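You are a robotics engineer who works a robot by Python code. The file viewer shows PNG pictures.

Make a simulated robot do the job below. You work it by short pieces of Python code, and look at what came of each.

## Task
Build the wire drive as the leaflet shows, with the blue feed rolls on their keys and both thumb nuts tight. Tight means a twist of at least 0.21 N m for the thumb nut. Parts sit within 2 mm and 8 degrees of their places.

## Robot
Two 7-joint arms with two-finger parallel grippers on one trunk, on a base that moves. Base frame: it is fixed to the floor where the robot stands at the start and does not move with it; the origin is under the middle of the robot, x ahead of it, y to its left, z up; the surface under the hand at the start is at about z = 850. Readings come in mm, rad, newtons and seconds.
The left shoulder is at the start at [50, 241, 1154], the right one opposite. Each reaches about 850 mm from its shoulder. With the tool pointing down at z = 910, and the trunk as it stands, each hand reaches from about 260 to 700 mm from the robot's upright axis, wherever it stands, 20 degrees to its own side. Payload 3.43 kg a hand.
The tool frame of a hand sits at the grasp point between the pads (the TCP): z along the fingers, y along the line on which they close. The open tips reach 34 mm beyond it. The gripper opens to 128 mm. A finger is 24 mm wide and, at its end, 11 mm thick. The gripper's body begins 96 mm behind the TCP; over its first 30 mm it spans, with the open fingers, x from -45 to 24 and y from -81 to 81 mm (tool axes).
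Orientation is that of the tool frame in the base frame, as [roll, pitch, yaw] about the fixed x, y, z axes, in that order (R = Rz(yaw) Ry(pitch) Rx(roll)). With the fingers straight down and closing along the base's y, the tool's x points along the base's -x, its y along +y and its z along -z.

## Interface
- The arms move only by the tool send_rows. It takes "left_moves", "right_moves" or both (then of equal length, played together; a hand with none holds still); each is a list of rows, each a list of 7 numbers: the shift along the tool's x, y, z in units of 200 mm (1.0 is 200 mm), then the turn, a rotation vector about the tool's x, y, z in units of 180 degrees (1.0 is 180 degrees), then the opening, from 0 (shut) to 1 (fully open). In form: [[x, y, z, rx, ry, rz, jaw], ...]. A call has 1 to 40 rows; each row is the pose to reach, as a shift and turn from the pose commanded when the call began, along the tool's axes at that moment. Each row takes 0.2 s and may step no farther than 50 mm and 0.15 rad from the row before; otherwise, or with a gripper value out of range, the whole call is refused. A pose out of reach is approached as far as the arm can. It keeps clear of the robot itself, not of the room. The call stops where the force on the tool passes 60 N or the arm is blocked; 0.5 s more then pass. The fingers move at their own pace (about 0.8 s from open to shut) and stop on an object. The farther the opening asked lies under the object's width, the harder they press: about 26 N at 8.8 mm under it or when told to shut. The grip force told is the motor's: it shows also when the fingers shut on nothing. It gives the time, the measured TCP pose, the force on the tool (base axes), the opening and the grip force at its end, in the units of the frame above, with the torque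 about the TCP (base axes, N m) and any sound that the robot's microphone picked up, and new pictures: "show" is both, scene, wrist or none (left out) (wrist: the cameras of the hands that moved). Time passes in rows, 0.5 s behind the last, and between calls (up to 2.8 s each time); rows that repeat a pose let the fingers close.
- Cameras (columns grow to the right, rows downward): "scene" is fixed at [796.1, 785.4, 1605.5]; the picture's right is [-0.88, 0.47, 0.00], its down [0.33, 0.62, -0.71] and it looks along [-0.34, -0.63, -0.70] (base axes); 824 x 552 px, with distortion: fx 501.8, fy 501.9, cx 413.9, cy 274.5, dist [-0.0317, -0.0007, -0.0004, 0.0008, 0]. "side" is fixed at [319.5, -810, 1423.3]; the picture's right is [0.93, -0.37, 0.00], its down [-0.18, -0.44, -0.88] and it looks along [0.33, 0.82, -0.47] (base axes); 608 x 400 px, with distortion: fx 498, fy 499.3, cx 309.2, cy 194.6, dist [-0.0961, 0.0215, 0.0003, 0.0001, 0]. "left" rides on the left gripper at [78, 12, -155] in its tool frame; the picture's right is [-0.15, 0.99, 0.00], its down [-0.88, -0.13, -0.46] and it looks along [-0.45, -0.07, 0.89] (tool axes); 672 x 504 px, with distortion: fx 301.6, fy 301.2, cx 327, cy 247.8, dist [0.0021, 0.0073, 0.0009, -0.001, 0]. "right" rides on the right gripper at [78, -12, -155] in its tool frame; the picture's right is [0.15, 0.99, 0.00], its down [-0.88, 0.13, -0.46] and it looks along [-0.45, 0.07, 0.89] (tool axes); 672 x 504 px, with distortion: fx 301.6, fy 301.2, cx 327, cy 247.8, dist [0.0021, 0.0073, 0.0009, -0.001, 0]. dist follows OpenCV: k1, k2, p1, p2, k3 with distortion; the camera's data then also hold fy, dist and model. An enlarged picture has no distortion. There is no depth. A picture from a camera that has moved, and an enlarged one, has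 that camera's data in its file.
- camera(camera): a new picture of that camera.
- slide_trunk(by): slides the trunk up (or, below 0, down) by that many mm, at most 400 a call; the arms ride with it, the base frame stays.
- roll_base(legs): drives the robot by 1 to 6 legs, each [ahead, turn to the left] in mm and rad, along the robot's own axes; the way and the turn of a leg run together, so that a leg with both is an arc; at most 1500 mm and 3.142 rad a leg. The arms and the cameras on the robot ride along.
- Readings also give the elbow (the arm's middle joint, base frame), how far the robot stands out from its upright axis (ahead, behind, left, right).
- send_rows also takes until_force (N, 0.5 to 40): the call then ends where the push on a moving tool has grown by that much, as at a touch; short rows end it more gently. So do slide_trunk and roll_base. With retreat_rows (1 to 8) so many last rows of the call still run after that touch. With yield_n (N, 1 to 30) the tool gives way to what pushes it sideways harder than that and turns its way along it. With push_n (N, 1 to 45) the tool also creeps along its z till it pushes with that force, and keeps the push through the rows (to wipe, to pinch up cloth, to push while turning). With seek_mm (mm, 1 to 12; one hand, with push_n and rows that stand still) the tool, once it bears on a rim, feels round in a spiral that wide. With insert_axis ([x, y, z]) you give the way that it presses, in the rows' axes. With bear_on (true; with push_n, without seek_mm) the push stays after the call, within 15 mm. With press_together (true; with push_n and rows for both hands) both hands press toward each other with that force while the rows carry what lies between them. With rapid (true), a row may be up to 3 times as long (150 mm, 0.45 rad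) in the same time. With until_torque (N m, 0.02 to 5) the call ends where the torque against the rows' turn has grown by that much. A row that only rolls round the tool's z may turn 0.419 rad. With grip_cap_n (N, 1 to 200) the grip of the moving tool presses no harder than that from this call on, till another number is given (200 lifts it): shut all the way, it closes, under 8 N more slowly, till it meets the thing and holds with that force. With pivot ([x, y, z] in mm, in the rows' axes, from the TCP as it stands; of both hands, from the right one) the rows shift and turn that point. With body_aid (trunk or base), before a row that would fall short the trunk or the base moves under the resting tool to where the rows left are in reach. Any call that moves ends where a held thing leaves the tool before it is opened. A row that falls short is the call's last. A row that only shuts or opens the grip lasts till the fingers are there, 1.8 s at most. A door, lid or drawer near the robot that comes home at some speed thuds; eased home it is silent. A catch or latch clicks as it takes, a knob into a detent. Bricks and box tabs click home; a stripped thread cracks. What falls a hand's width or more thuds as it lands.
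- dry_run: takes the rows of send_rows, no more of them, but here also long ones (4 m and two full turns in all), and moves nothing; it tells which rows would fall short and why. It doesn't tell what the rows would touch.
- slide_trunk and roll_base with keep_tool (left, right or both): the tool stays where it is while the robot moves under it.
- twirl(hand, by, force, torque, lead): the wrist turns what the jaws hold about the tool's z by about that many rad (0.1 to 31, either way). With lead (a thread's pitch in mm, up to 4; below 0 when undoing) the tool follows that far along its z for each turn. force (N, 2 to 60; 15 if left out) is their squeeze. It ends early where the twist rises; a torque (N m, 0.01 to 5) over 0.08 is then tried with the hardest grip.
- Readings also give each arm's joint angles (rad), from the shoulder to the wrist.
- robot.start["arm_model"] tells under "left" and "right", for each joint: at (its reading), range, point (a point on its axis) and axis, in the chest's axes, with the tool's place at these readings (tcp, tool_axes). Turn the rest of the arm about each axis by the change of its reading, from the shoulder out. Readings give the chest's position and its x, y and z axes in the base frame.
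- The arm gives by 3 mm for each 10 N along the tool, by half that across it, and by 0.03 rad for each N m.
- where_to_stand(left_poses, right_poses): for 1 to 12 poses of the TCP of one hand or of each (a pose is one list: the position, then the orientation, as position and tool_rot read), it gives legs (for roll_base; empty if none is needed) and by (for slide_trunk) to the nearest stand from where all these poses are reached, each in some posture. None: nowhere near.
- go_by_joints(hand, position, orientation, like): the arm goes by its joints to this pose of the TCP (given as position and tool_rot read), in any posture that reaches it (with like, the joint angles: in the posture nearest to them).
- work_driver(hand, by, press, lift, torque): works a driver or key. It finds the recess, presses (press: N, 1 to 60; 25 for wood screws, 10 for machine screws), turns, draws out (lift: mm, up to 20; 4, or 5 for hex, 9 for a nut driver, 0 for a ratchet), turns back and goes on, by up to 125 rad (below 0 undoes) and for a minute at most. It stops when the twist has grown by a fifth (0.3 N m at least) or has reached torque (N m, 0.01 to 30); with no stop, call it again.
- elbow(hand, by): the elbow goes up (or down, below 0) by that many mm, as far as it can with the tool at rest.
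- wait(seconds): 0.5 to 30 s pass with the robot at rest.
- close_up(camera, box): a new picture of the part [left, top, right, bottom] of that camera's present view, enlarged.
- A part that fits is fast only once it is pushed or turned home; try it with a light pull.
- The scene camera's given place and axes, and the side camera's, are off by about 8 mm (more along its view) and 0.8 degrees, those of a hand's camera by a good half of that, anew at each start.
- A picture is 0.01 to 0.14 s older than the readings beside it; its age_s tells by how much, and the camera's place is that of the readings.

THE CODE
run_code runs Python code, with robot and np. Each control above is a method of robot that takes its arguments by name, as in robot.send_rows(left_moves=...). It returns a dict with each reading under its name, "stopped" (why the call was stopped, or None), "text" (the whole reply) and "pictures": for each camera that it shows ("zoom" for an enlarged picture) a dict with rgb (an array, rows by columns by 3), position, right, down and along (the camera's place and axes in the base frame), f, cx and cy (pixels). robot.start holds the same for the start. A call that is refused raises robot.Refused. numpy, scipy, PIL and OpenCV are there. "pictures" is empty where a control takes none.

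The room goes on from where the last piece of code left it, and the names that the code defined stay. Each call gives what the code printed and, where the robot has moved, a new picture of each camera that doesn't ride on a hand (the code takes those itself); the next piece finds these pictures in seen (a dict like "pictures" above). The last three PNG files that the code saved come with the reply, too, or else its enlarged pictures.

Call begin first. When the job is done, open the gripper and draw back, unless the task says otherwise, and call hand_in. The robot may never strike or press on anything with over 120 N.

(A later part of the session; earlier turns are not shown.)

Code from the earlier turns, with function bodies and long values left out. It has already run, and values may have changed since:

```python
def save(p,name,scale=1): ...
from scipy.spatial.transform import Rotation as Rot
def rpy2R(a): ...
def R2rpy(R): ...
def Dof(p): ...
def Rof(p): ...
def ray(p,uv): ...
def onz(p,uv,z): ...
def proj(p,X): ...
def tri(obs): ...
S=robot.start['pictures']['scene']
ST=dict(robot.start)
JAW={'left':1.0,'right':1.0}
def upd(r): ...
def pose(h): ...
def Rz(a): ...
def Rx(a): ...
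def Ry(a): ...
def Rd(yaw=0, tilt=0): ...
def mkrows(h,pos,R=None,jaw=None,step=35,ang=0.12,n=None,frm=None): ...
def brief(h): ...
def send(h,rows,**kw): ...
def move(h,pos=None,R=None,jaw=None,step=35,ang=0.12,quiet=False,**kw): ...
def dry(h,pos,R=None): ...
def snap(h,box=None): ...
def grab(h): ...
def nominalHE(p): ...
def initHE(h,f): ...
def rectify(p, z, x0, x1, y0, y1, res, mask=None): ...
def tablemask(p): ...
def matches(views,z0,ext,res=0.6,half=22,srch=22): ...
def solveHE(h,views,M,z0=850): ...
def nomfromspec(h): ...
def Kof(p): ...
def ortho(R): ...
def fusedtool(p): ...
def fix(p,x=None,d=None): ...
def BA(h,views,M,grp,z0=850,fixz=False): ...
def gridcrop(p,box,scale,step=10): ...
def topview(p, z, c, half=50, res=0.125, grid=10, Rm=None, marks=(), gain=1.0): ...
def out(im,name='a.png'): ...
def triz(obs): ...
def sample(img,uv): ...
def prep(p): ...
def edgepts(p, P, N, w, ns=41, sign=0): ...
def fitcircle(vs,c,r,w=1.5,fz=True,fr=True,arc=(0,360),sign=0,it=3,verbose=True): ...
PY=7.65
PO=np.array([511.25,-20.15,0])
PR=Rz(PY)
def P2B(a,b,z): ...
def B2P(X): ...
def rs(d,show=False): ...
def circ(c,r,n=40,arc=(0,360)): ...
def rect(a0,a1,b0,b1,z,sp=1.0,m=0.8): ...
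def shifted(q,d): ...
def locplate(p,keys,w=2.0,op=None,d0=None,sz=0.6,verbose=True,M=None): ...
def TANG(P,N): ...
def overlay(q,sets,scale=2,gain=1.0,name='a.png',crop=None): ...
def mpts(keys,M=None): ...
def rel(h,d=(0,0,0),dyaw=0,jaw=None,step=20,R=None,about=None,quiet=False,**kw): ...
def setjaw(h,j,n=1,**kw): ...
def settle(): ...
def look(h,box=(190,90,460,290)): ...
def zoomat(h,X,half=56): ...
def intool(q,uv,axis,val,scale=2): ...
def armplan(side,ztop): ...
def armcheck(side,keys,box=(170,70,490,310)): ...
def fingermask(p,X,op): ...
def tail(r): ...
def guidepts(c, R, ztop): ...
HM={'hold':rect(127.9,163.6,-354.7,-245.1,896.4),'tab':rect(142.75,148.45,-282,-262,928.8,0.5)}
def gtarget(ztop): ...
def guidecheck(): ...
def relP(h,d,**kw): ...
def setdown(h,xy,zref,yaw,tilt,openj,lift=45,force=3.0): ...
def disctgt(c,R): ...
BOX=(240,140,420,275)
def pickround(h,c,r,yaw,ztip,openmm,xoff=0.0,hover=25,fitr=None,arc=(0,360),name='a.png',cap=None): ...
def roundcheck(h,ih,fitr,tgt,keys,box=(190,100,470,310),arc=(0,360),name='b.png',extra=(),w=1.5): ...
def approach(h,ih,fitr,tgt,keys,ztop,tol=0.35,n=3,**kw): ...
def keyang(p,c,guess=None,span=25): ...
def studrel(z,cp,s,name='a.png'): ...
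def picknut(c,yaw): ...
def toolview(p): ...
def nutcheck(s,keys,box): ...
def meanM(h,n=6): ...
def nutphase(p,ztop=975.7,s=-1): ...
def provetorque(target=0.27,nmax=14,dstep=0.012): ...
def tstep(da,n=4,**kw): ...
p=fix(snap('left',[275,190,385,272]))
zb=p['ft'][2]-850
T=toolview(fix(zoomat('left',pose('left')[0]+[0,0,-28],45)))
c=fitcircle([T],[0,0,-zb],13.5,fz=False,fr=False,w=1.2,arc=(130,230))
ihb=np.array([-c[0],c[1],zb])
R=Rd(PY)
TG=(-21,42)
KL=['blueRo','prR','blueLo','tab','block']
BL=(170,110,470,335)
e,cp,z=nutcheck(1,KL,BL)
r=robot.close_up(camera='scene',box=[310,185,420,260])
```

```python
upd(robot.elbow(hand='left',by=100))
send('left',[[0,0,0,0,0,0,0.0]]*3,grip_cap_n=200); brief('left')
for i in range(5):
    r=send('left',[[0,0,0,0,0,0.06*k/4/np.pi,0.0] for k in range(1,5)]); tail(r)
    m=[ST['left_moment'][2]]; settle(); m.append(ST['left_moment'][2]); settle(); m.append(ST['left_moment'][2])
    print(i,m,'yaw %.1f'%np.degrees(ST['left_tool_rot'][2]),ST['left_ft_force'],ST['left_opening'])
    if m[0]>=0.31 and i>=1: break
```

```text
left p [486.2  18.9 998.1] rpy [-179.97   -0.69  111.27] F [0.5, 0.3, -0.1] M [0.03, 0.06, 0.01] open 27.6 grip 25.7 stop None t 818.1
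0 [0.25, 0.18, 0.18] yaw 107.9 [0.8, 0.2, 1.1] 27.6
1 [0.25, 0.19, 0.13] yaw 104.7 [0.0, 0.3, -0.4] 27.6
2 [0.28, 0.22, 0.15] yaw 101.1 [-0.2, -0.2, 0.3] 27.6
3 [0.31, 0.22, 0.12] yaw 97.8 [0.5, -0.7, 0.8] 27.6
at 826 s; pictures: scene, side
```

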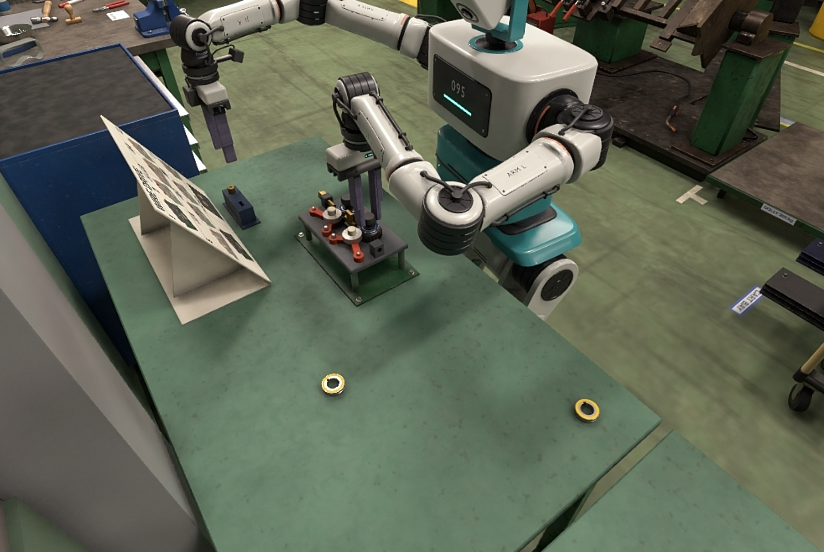

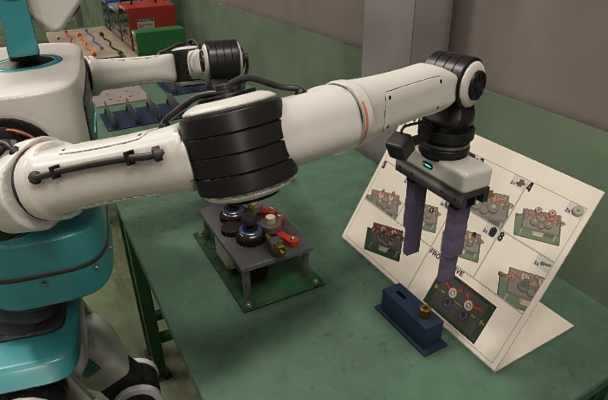

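```python
for i in range(3):
    r=send('left',[[0,0,0,0,0,0.06*k/4/np.pi,0.0] for k in range(1,5)]); tail(r)
    m=[ST['left_moment'][2]]; settle(); m.append(ST['left_moment'][2]); settle(); m.append(ST['left_moment'][2])
    print(i,m,'yaw %.1f'%np.degrees(ST['left_tool_rot'][2]),ST['left_ft_force'],ST['left_opening'])
    if m[0]>=0.37: break
upd(robot.wait(seconds=2))
setjaw('left',38/128,n=2)
rel('left',[0,0,30],step=6,quiet=True); rel('left',[0,0,30],step=20,quiet=True)
upd(robot.elbow(hand='left',by=80))
move('left',P2B(0,170,1040),Rd(PY-90),jaw=1.0,quiet=True)
move('left',P2B(0,175,985),Rd(PY-90,30)); settle()
BK=fix(zoomat('left',P2B(0,112,943),70)); save(BK,'a.png',2)
BKw=fix(look('left',(200,110,470,315))); save(BKw,'b.png',1.5)
```

```text
0 [0.32, 0.23, 0.14] yaw 94.5 [-0.1, -0.1, 0.8] 27.6
1 [0.37, 0.24, 0.13] yaw 90.9 [0.4, 0.0, -0.3] 27.6
left p [486.1  18.8 998.1] rpy [179.91  -0.69  90.76] F [0.8, -1.0, 0.4] M [-0.04, 0.01, 0.02] open 37.5 grip 0.1 stop None t 833.0
left p [488.5 156.5 984. ] rpy [-179.97   29.79   97.4 ] F [-1.1, 0.0, 0.3] M [0.01, 0.01, -0.03] open 127.7 grip 0.1 stop None t 839.1
at 840 s; pictures: scene, side, a.png, b.png
```

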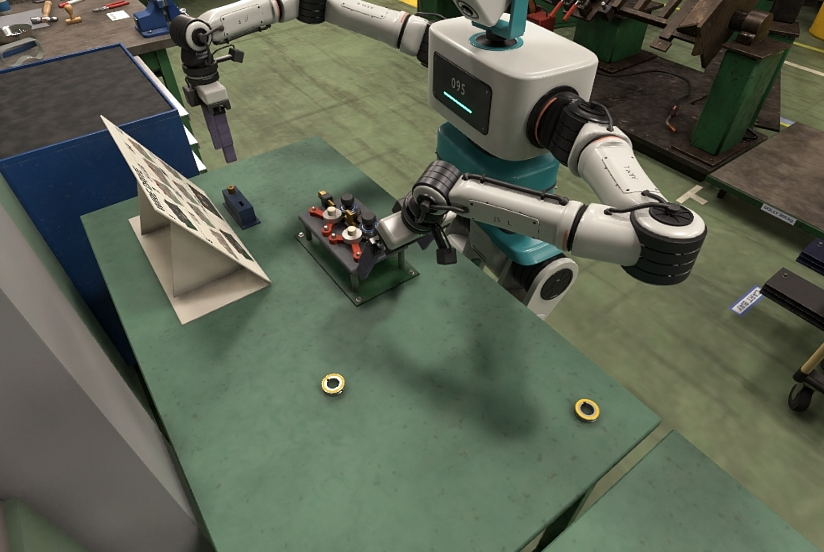

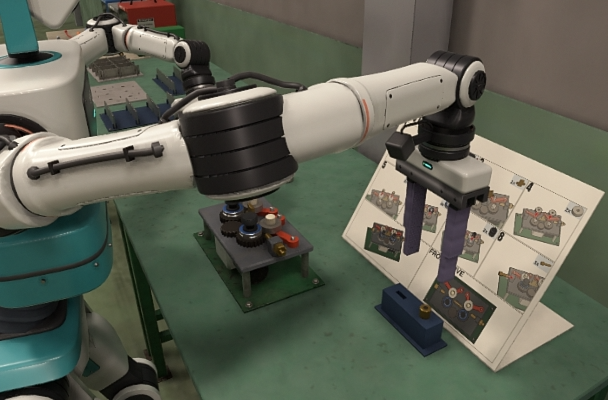

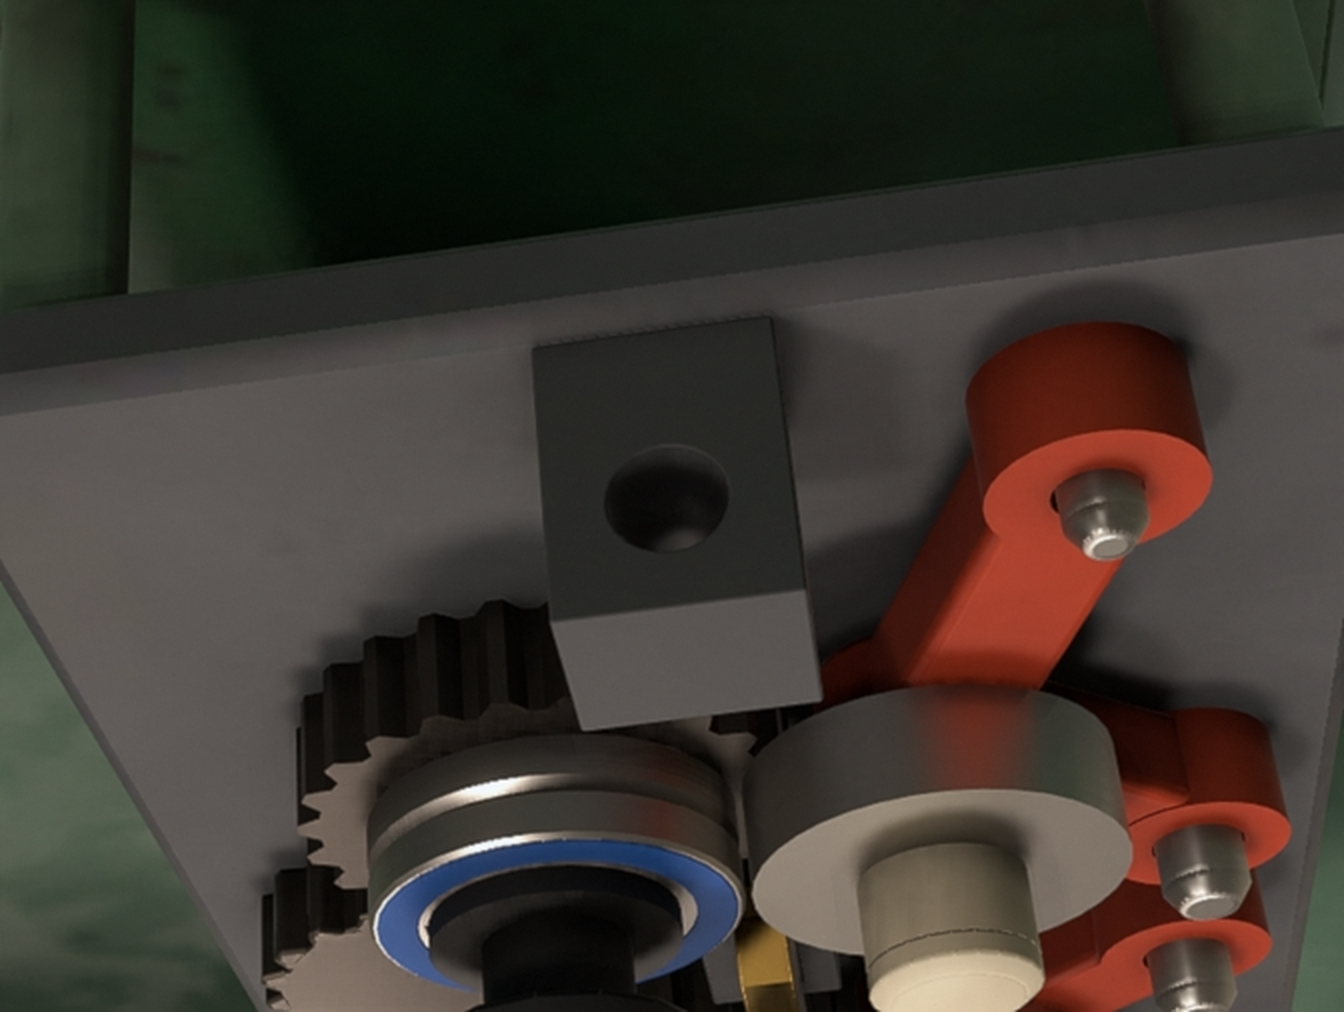

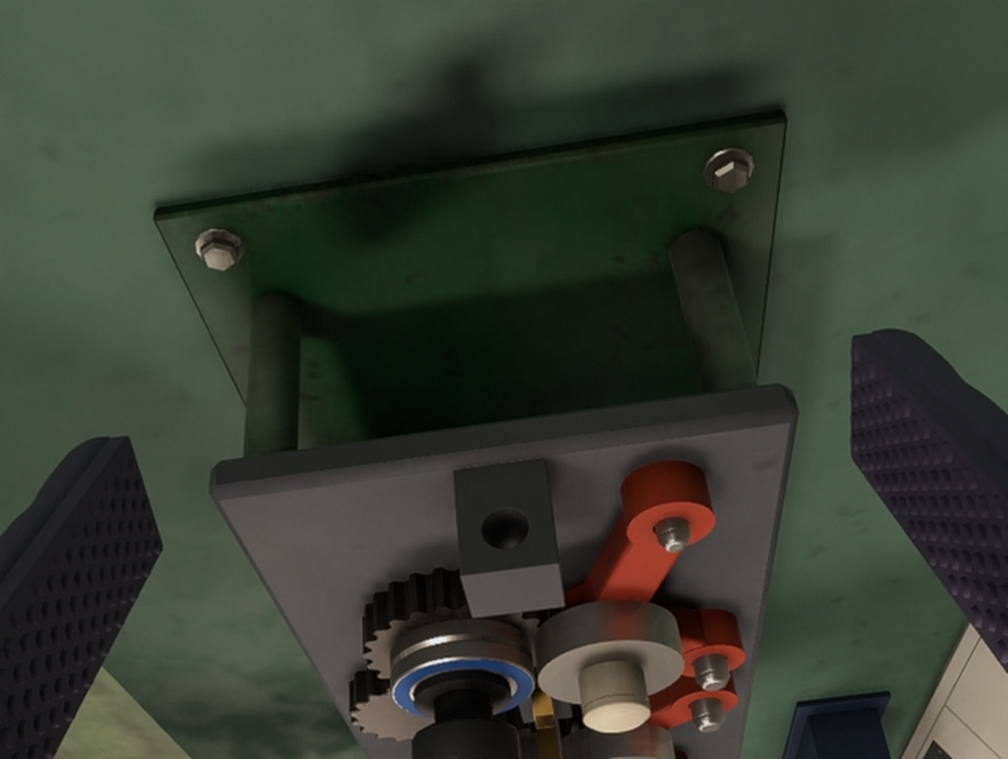

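```python
q=locplate(BKw,['block','oL','prL','blueLo'] if False else ['block','oL','prL'],op=127); qk=shifted(BK,q['d'])
def onb(p,uv,b):
    d=ray(p,uv)@PR; o=B2P(p['position']); return np.squeeze(o+d*((b-o[1])/d[:,1])[:,None])
print(onb(qk,np.array([(553,621),(805,590),(533,350),(771,317),(666,498),(604,503),(729,493),(668,444),(665,552)])/2-.25,112))
def drypath(h,wps):
    p0,Ra=pose(h); rows=[]; pp,RR=p0,Ra
    for pos,R,n in wps:
        rv=Rot.from_matrix(RR.T@R).as_rotvec()
        for i in range(1,n+1):
            p=pp+(np.array(pos)-pp)*i/n; Ri=RR@Rot.from_rotvec(rv*i/n).as_matrix()
            rows.append([float(x) for x in list(Ra.T@(p-p0)/200)+list(Rot.from_matrix(Ra.T@Ri).as_rotvec()/np.pi)+[JAW[h]]])
        pp,RR=np.array(pos,float),R
    r=robot.dry_run(**{h+'_moves':rows}); print(h,len(rows),r['text'])
move('left',P2B(0,300,1060),Rd(-60),quiet=True)
move('left',[400,540,1080],Rd(0)); print(ST['left_elbow'])
IH=np.array([699.6,-327.6,905.])
def tcp(c,R,off=(3,0,28)): return np.array(c)-R@np.array(off,float)
for t in (45,55):
    RA=Rd(PY-180,-t); RB=Rd(PY-90,90-t)
    print('tilt',t)
    drypath('right',[([640,-330,1030],Rd(-90),3),(tcp(IH+[0,0,60],RA),RA,5),(tcp(IH,RA),RA,2),(tcp(IH+[0,0,120],RA),RA,2),([560,-150,1100],Rd(-110),5),(P2B(0,170,1050),RB,6),(tcp(P2B(0,170,943),RB),RB,3),(tcp(P2B(0,120,943),RB),RB,2)])
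    RA=Rd(-45,t); RB=Rd(PY+90,t-90)
    drypath('left',[([520,100,1100],Rd(-30),4),(tcp(IH+[-40,40,130],RA),RA,6),(tcp(IH,RA),RA,3),(tcp(IH+[0,0,120],RA),RA,2),([520,150,1100],Rd(20),6),(P2B(0,200,1050),RB,6),(tcp(P2B(0,170,943),RB),RB,3),(tcp(P2B(0,120,943),RB),RB,2)])
```

```text
loc d [ 0.62 -2.39 -0.13] med 0.06 {'block': (77, 0.04), 'oL': (16, 0.1), 'prL': (58, 0.07)}
[[-10.65 112.   953.68]
 [ 10.61 112.   953.78]
 [-10.72 112.   925.57]
 [ 10.7  112.   925.46]
 [ -0.18 112.   942.96]
 [ -5.53 112.   942.65]
 [  5.23 112.   943.29]
 [  0.45 112.   937.47]
 [ -0.72 112.   948.34]]
left p [ 398.2  540.2 1080.6] rpy [-179.91   -0.06  179.85] F [-0.2, -0.3, 0.3] M [0.0, -0.01, 0.0] open 127.7 grip 0.1 stop None t 844.0
[132.3, 551.2, 1182.4]
tilt 45
right 28 right hand would fall short: row 21, 22, 23, 24, 25, 26, 27, 28 (row 21: the arm would meet the robot's body; short by 16.0 mm and 0.052 rad; no clear posture reaches the last pose from here; with body_aid the robot looks for a place from which the rows are in reach)
left 32 left hand would fall short: row 11, 12, 13, 14, 15, 16 (row 11: the arm would meet the robot's body; short by 26.0 mm and 0.0 rad; another posture of the arm reaches the last pose; with body_aid the robot looks for a place from which the rows are in reach)
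tilt 55
right 28 right hand would fall short: row 22, 23, 24, 25, 26, 27, 28 (row 22: the arm would meet the robot's body; short by 50.0 mm and 0.122 rad; no clear posture reaches the last pose from here; it does with the tool turned by [0.524, 0.07, 0.0] rad about the base axes; with body_aid the robot looks for a place from which the rows are in reach)
left 32 left hand would fall short: row 12, 13, 14, 15 (row 12: the arm would meet the robot's body; short by 9.0 mm and 0.0 rad; another posture of the arm reaches the last pose; with body_aid the robot looks for a place from which the rows are in reach)
at 844 s; pictures: scene, side
```

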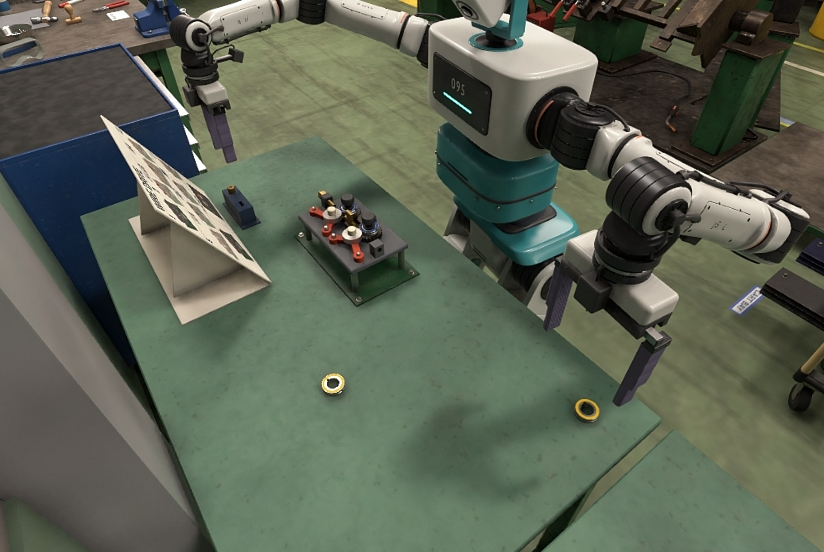

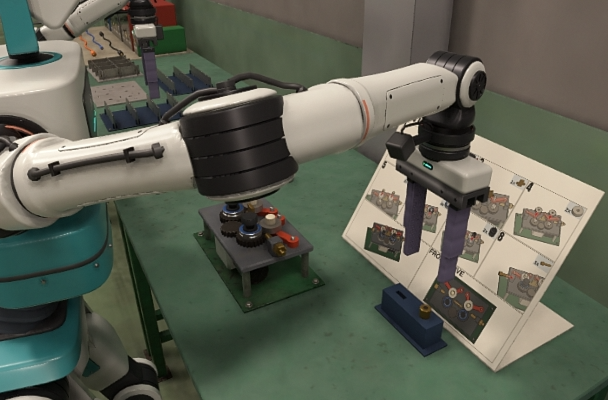

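```python
move('right',[695,-328,985],Rd(PY),jaw=0.3); settle()
p=fix(zoomat('right',[699.6,-327.6,910]))
c=fitcircle([p],[699.6,-327.6,913.25],3.7,fz=False,fr=True,w=1.2); IC=c.copy()
out(topview(p,913.25,c,16,0.05,5,marks=[(c[0],c[1],c[3])]))
```

```text
right p [ 695.  -327.1  983.2] rpy [-179.97   -0.11 -172.57] F [0.2, 0.1, -0.5] M [0.06, 0.0, -0.01] open 38.2 grip 0.1 stop None t 844.9
circle [ 700.05 -328.25  913.25    3.95] medres 0.02 72
at 845 s; pictures: scene, side, a.png
```

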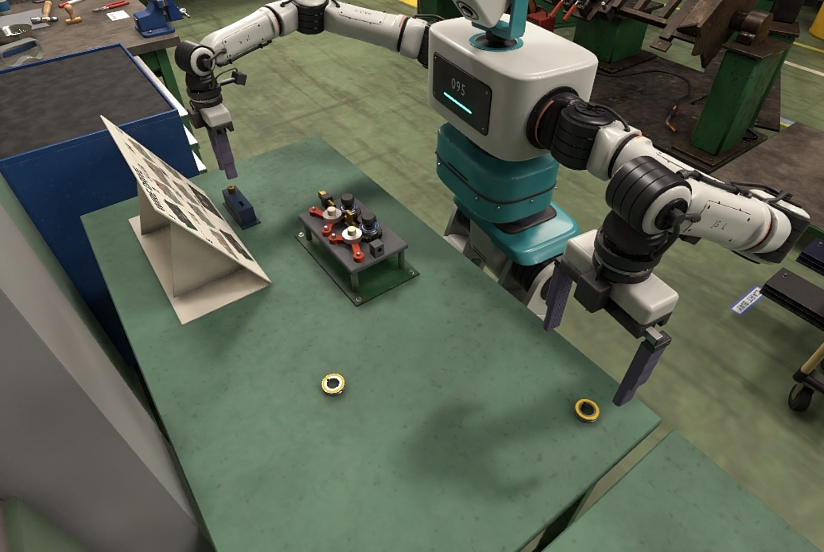

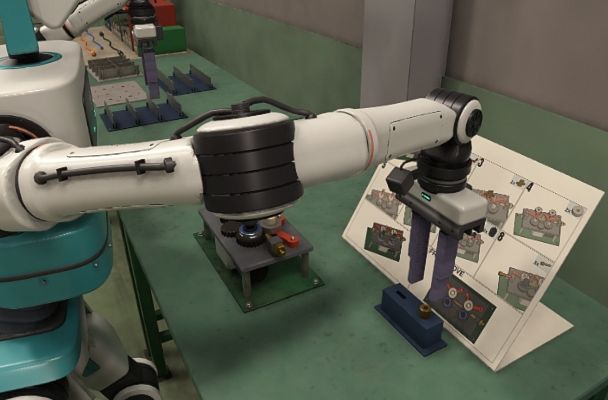

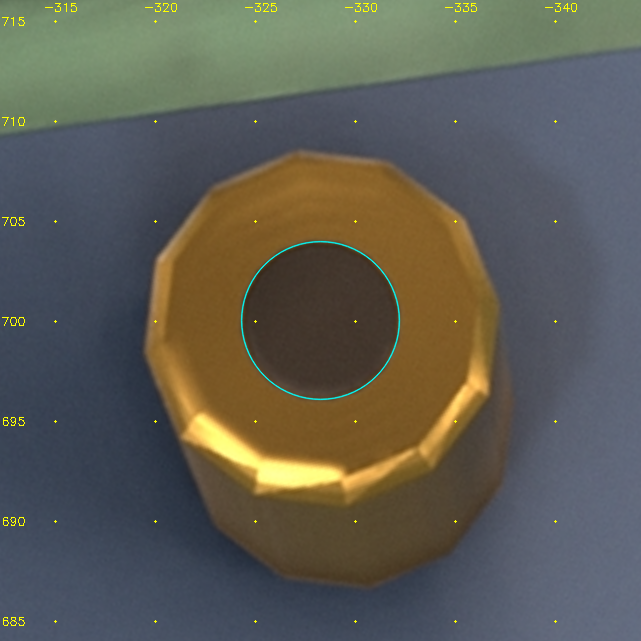

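```python
RA=Rd(-188,-50); OFF=np.array([-5.6,-1.0,29]); HC=np.array([699.8,-328.0,907.3])
drypath('right',[([620,-320,1040],Rd(-90),4),([640,-320,1020],Rd(-170,-20),5),(tcp(HC+[0,0,60],RA,OFF),RA,4),(tcp(HC,RA,OFF),RA,2),(tcp(HC+[0,0,120],RA,OFF),RA,2)])
move('right',[620,-320,1040],Rd(-90),quiet=True)
move('right',[640,-320,1020],Rd(-170,-20),quiet=True)
move('right',tcp(HC+[0,0,70],RA,OFF),RA,quiet=True)
move('right',tcp(HC+[0,0,25],RA,OFF),RA,jaw=32/128,step=8); settle(); print(ST['right_joint angles'],ST['right_elbow'])
q=locplate(look('right',BOX),['hold'],M=HM)
c=fitcircle([q],[699.8,-328,913.25],3.95,fz=False,fr=False,w=1.5)
overlay(q,[(mpts(['hold'],HM),(0,255,255)),(circ(c[:3],3.95)[0],(0,255,0))],scale=1.5)
r=robot.close_up(camera='side',box=[365,255,465,345]); save(r['pictures']['zoom'],'b.png',1.5)
```

```text
right 17 right hand would fall short: row 10, 11, 12, 13, 14, 15, 16, 17 (row 10: joint 7 at its end (1 is at the shoulder); short by 6.0 mm and 2.67 rad; another posture of the arm reaches the last pose; with body_aid the robot looks for a place from which the rows are in reach)
right p [ 679.  -326.9  954.4] rpy [-179.85  -49.96   -7.91] F [-0.1, 0.3, 0.1] M [0.02, 0.01, -0.02] open 32.1 grip 0.1 stop None t 854.8
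[1.862, 1.143, -2.157, 2.091, -2.569, 0.965, 1.517] [311.5, -516.4, 1208.8]
loc d [ 0.28 -1.29 -0.27] med 0.05 {'hold': (94, 0.05)}
circle [ 699.27 -327.61  913.25    3.95] medres 0.03 72
at 855 s; pictures: scene, side, a.png, b.png
```

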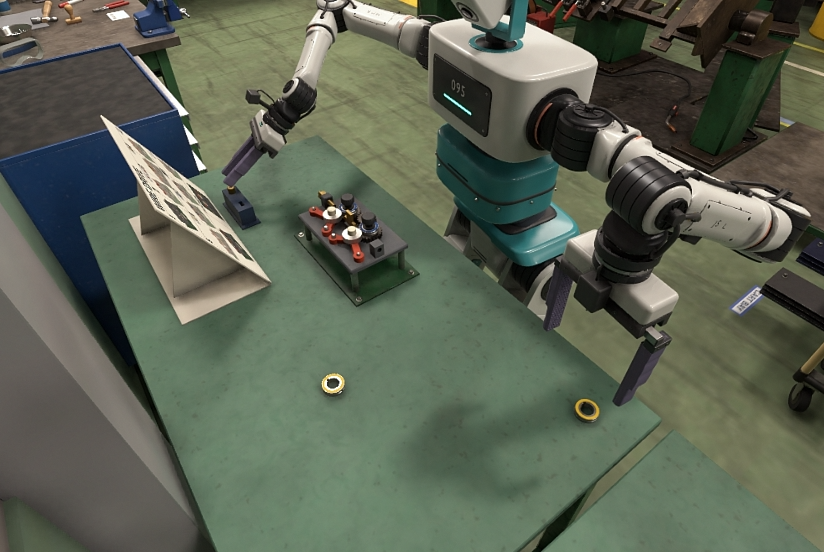

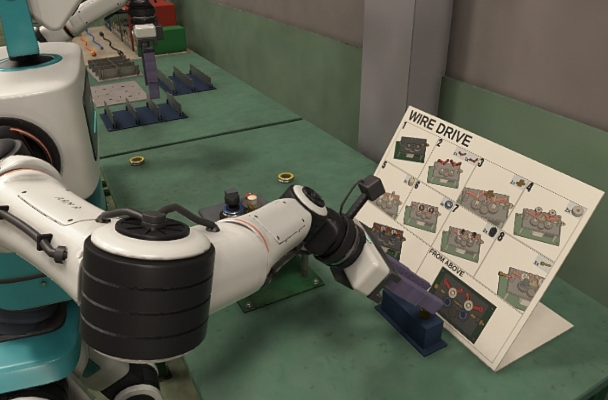

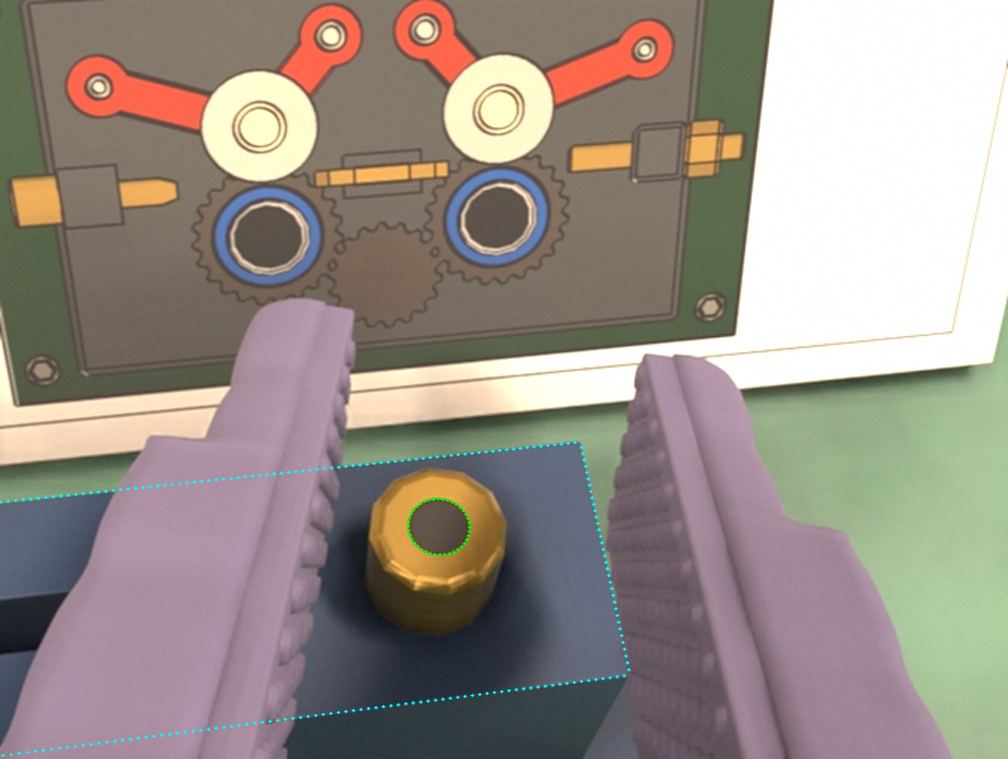

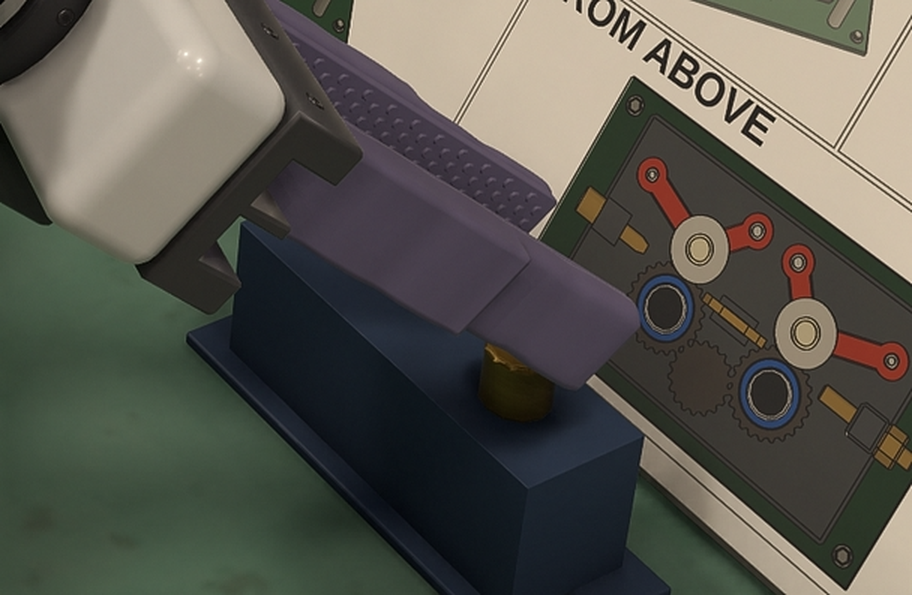

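```python
HC=np.r_[c[:2],907.3]
r1=dry('right',tcp(HC,RA,OFF),RA); r2=dry('right',tcp(HC+[0,0,90],RA,OFF),RA)
assert 'every row' in r1['text'] and 'every row' in r2['text']
rel('right',tcp(HC+[0,0,4],RA,OFF)-q['ft'],step=4,until_force=4); settle()
q=locplate(look('right',BOX),['hold'],M=HM); c=fitcircle([q],c[:3],3.95,fz=False,fr=False,w=1.5); HC=np.r_[c[:2],907.3]
print(tcp(HC,RA,OFF)-q['ft'])
rel('right',tcp(HC,RA,OFF)-q['ft'],step=1,until_force=3); settle()
setjaw('right',0.0,n=2); settle()
q=locplate(look('right',BOX),['hold'],M=HM); c=fitcircle([q],c[:3],3.95,fz=False,fr=False,w=1.5)
HT=q['fR'].T@(c[:3]-q['ft']); AXT=q['fR'].T@np.array([0,0,-1.]); print('head top in tool',HT,'axis',AXT.round(4).tolist()); QI0=q
r=rel('right',[0,0,45],step=1.5,until_force=8); tail(r)
if not r['stopped']: rel('right',[0,0,25],step=6)
settle(); QI1=fix(look('right',BOX))
out(np.hstack([QI0['rgb'],QI1['rgb']]))
r=robot.close_up(camera='side',box=[375,245,475,320]); ZS=r['pictures']['zoom']; save(ZS,'b.png',1.5)
r=robot.close_up(camera='scene',box=[170,130,300,220]); ZC=r['pictures']['zoom']; save(ZC,'c.png',1.2)
```

```text
every row is in reach
every row is in reach
right p [ 682.5 -323.7  936.2] rpy [-179.85  -49.96   -7.85] F [-0.2, -1.0, -0.8] M [0.0, -0.01, -0.01] open 32.1 grip 0.1 stop None t 856.7
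loc d [-0.22 -0.03 -0.25] med 0.08 {'hold': (84, 0.08)}
circle [ 699.11 -326.38  913.25    3.95] medres 0.03 72
[-0.37  0.01 -5.09]
right p [ 681.8 -323.9  929.9] rpy [-179.85  -49.96   -7.91] F [0.5, 0.7, -0.3] M [0.04, 0.0, 0.0] open 32.1 grip 0.0 stop None t 858.7
right p [ 681.8 -323.6  930.1] rpy [179.91 -50.36  -7.73] F [-0.2, -0.2, 0.4] M [0.03, -0.02, 0.03] open 16.8 grip 25.8 stop None t 860.2
loc d [-0.64 -0.09 -0.47] med 0.03 {'hold': (79, 0.03)}
circle [ 699.16 -325.55  913.25    3.95] medres 0.02 72
head top in tool [-0.27 -1.06 24.45] axis [-0.7701, -0.0003, 0.6379]
right p [ 681.9 -324.7  974.8] rpy [179.85 -50.36  -7.73] F [-0.1, -0.5, 0.4] M [0.0, 0.03, 0.02] open 16.8 grip 25.9 stop None t 867.2
right p [ 681.  -323.3  999.2] rpy [179.85 -50.36  -7.62] F [-0.7, 0.4, -0.9] M [0.04, -0.01, 0.03] open 16.8 grip 26.2 stop None t 868.6
at 869 s; pictures: scene, side, a.png, b.png, c.png
```

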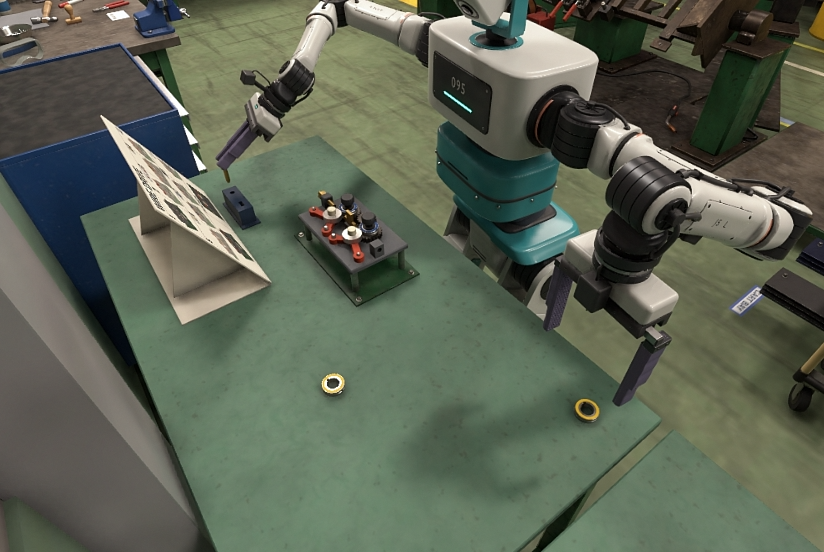

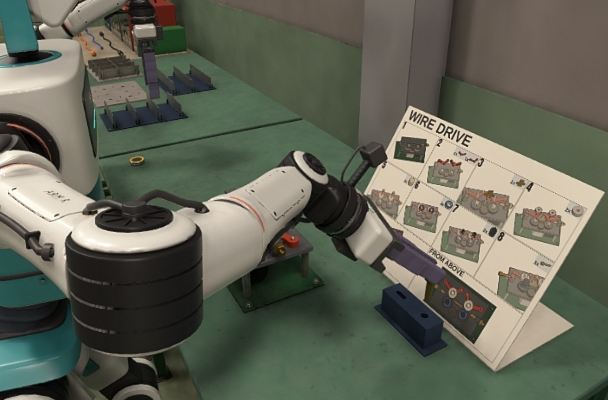

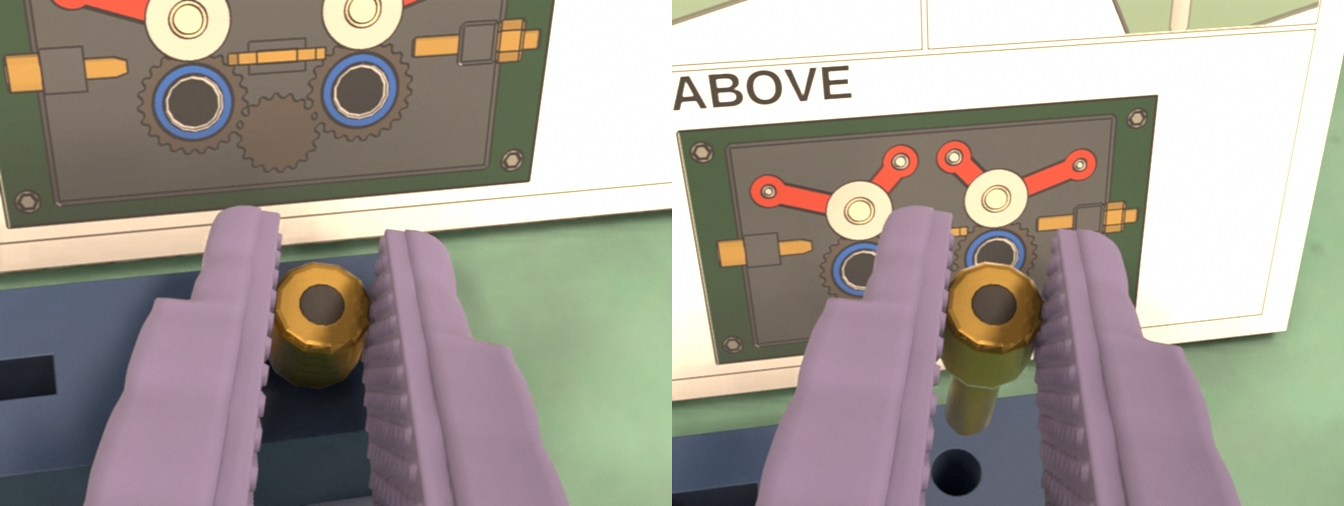

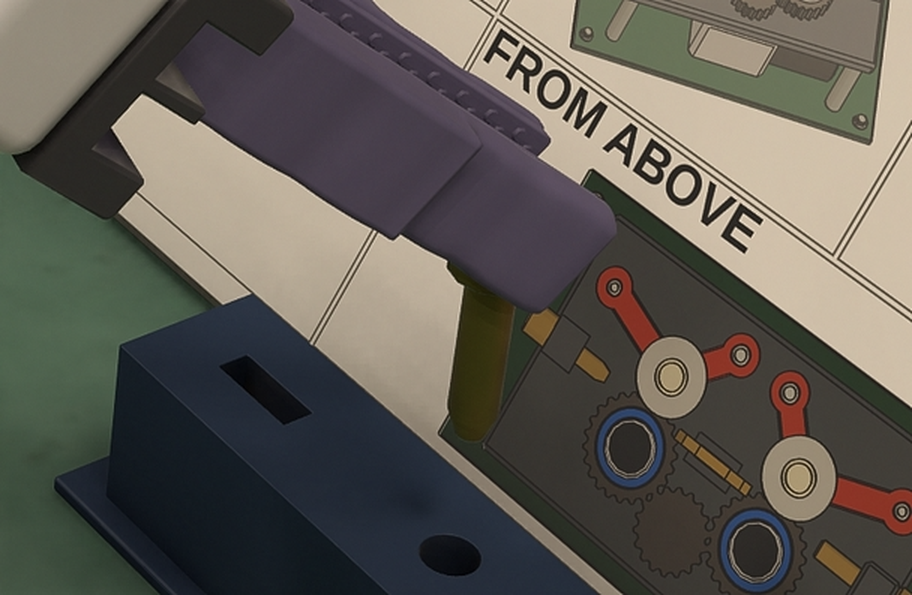

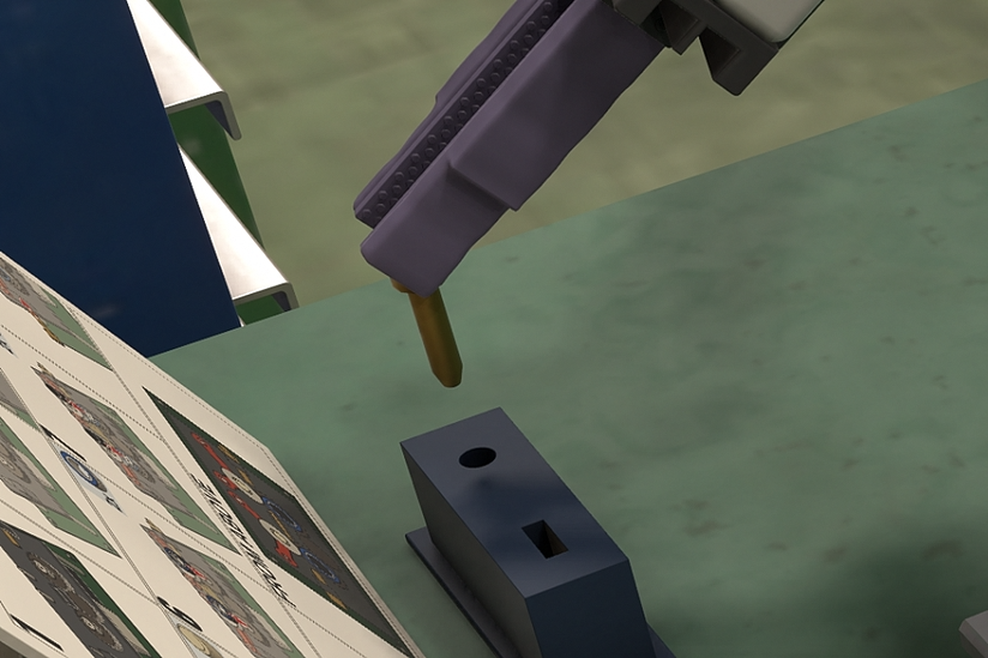

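```python
def inletpts(q,HT,AX,L=39.0,rs=4.85,rt=2.8):
    o=q['ft']+q['fR']@HT; a=q['fR']@AX; u=q['fR'][:,1]; u=u-a*(u@a); u/=np.linalg.norm(u); v=np.cross(a,u)
    th=np.linspace(0,2*np.pi,36,endpoint=False)[:,None]; ring=np.cos(th)*u+np.sin(th)*v
    return np.vstack([o+3.95*ring,o+16.85*a+8.6*ring,o+(16.85+L-7)*a+rs*ring,o+(16.85+L)*a+rt*ring])
P=inletpts(QI1,HT,AXT)
Z=fix(zoomat('right',QI1['ft']+QI1['fR']@(HT+30*AXT),40))
overlay(Z,[(P,(0,255,0))],scale=2,gain=1.1)
off=np.array([0,0,0.])
o1=overlay(ZS,[(P,(0,255,0))],scale=2,gain=1.6,name=None); o2=overlay(ZC,[(P,(0,255,0))],scale=2,gain=1.6,name=None)
out(o1[250:700,400:900],'b.png'); out(o2[380:780,520:920],'c.png')
```

```text
at 869 s; pictures: a.png, b.png, c.png
```

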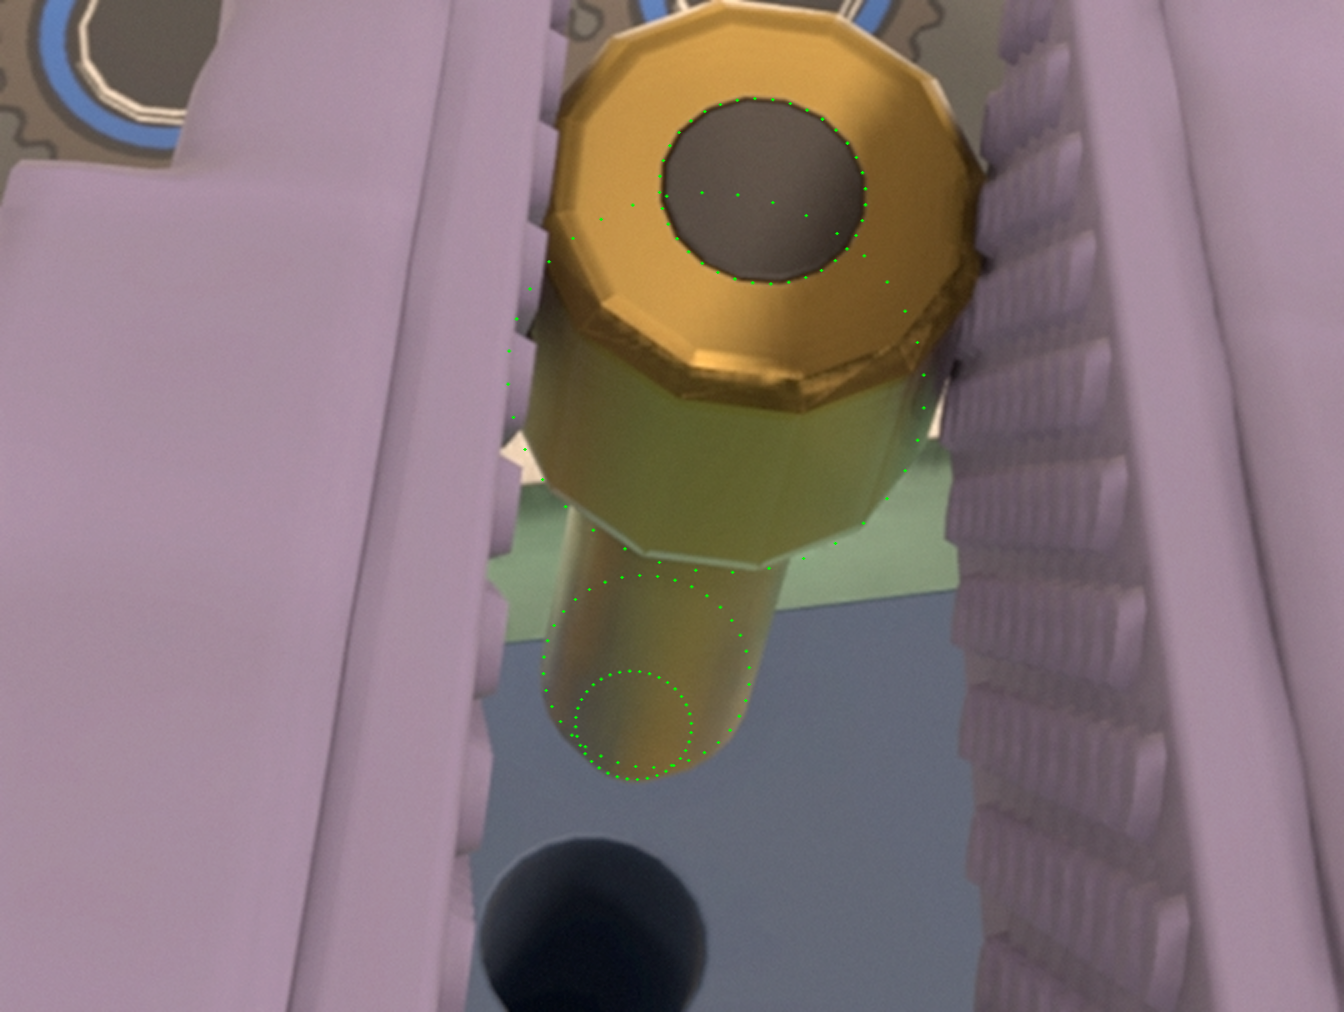

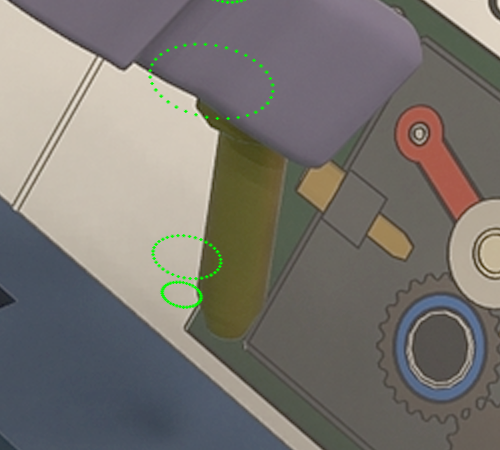

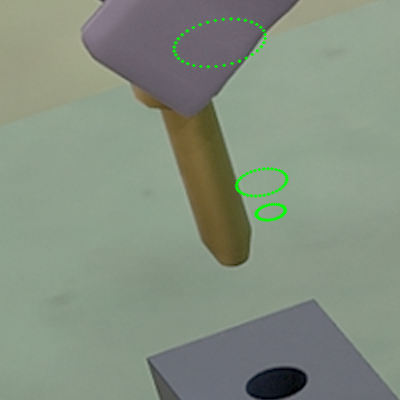

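```python
print('trolley wheel',onz(S,(800,400),0),'trolley top',onz(S,(765,285),500),onz(S,(765,285),900),'bench behind',onz(S,(712,180),800),onz(S,(700,165),0))
RB=Rd(PY-90,90-np.degrees(np.arctan2(-AXT[0],AXT[2]))); print(PR.T@RB@AXT)
def tcpB(btip,z=942.9,a=-0.15): return P2B(a,btip,z)-RB@(HT+55.85*AXT)
for b in (135,73): print(tcpB(b))
r=robot.where_to_stand(right_poses=[[float(x) for x in list(tcpB(b)+[0,0,dz])+list(R2rpy(RB))] for b,dz in ((140,80),(140,0),(70,0))]); print(r['text'])
w1=tcp([620,-300,1080],RA,OFF)
dry('right',w1,RA)
```

```text
trolley wheel [-923.91  605.14   -0.  ] trolley top [-682.58  354.14  500.  ] [-147.55  510.18  900.  ] bench behind [-532.98  126.72  800.  ] [-1923.8   -668.76     0.  ]
[-0. -1. -0.]
[484.66 184.79 961.56]
[492.92 123.34 961.56]
legs: [[0.0, -1.571], [-225.0, 0.0], [0.0, 1.571]]
by: 0.0
every row is in reach
at 869 s; pictures: scene, side
```

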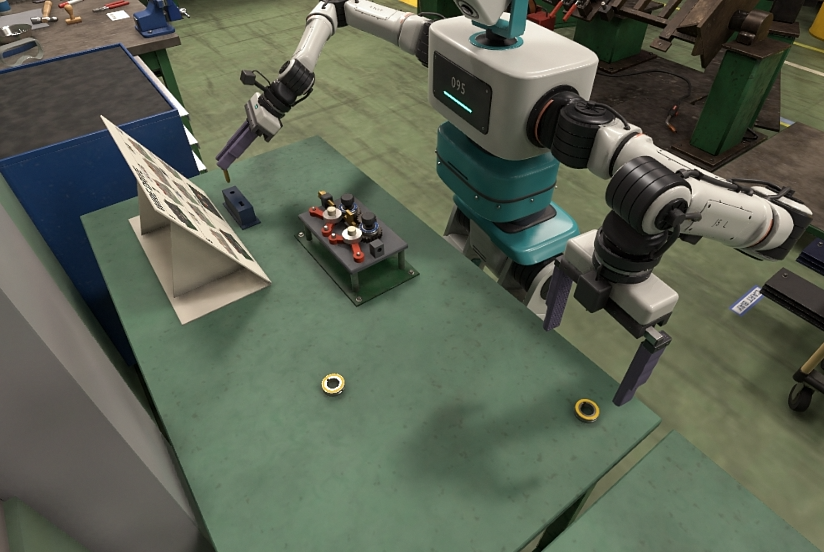

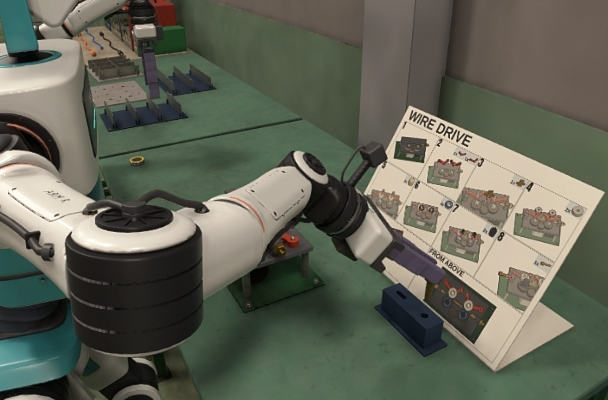

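```python
move('right',w1,RA,step=25,quiet=True)
w2=[580,-280,1110]
r1=dry('right',w2,Rd(-140,0)); assert 'every row' in r1['text']
move('right',w2,Rd(-140,0),step=25,ang=0.08); print(ST['right_joint angles'])
r=upd(robot.roll_base(legs=[[-60,0],[0,0.61]])); print(r['robot x, y, heading'],r['stopped']); tail(r); brief('right'); brief('left')
drypath('right',[(P2B(0,150,1110),Rd(PY-90,10),6),(tcpB(150)+[0,0,80],RB,6),(tcpB(135),RB,4),(tcpB(70),RB,3)])
```

```text
every row is in reach
right p [ 582.3 -280.1 1111.6] rpy [-179.85    0.11   39.65] F [-0.1, -0.5, -0.4] M [-0.02, -0.01, -0.03] open 16.8 grip 25.9 stop None t 874.1
[2.182, 0.869, -1.887, 1.644, -1.173, 1.709, 0.047]
[63.9, -0.5, 0.612] None
right p [ 599.6   37.9 1109.7] rpy [-179.79    0.23   74.89] F [-0.1, -0.3, -0.4] M [0.01, 0.01, 0.02] open 16.8 grip 25.4 stop None t 877.0
left p [ -22.9  600.3 1081.7] rpy [ 179.97    0.17 -144.96] F [0.1, 0.1, 0.5] M [0.01, -0.01, -0.01] open 127.7 grip 0.0 stop None t 877.0
right 19 every row is in reach
at 877 s; pictures: scene, side
```

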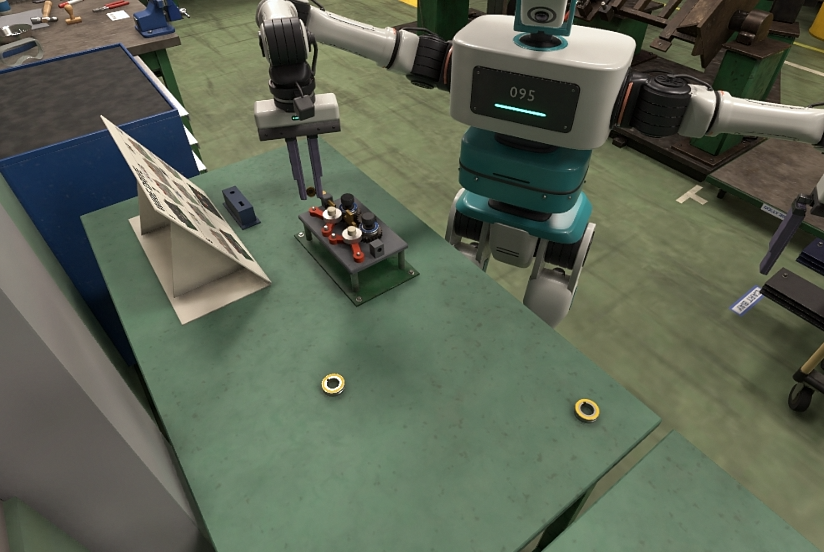

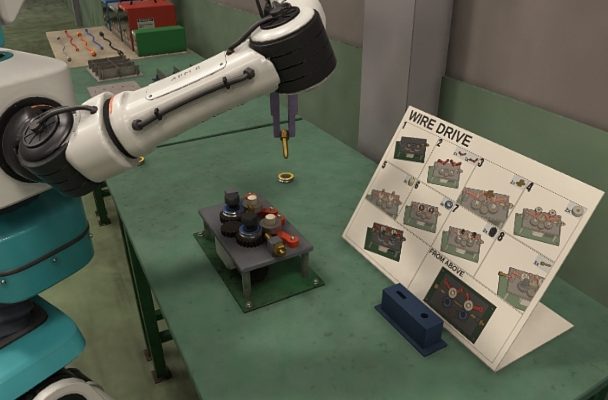

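```python
move('right',P2B(0,150,1110),Rd(PY-90,10),step=25,ang=0.08,quiet=True)
move('right',tcpB(150)+[0,0,80],RB,step=25,ang=0.08,quiet=True)
move('right',tcpB(150),RB,step=12,quiet=True)
move('right',tcpB(137),RB,step=4); settle(); print(ST['right_joint angles'],ST['right_elbow'])
def holepts(r=5.4,b=112):
    th=np.linspace(0,2*np.pi,48,endpoint=False); return np.c_[-0.15+r*np.cos(th),np.full(48,b),942.9+r*np.sin(th)]@PR.T+PO
def facepts():
    return np.array([(a,112,z) for a in(-10.7,10.7) for z in np.arange(926,954,1.)]+[(a,112,z) for z in(925.6,953.8) for a in np.arange(-10,10.1,1.)])@PR.T+PO
W=fix(look('right',(220,130,440,295)))
overlay(W,[(inletpts(W,HT,AXT),(0,255,0)),(holepts(),(255,0,0)),(facepts(),(255,0,0)),(mpts(['block','oL','prL']),(0,255,255))],scale=2)
r=robot.close_up(camera='scene',box=[330,205,440,280]); save(r['pictures']['zoom'],'b.png',1.2)
```

```text
right p [484.3 187.  962.3] rpy [179.91  39.25  97.69] F [-0.3, 0.8, -0.4] M [0.01, 0.01, 0.01] open 16.8 grip 26.0 stop None t 883.4
[1.845, -0.152, -2.224, 1.028, -1.023, 1.848, -0.131] [448.2, 54.4, 1252.7]
at 884 s; pictures: scene, side, a.png, b.png
```

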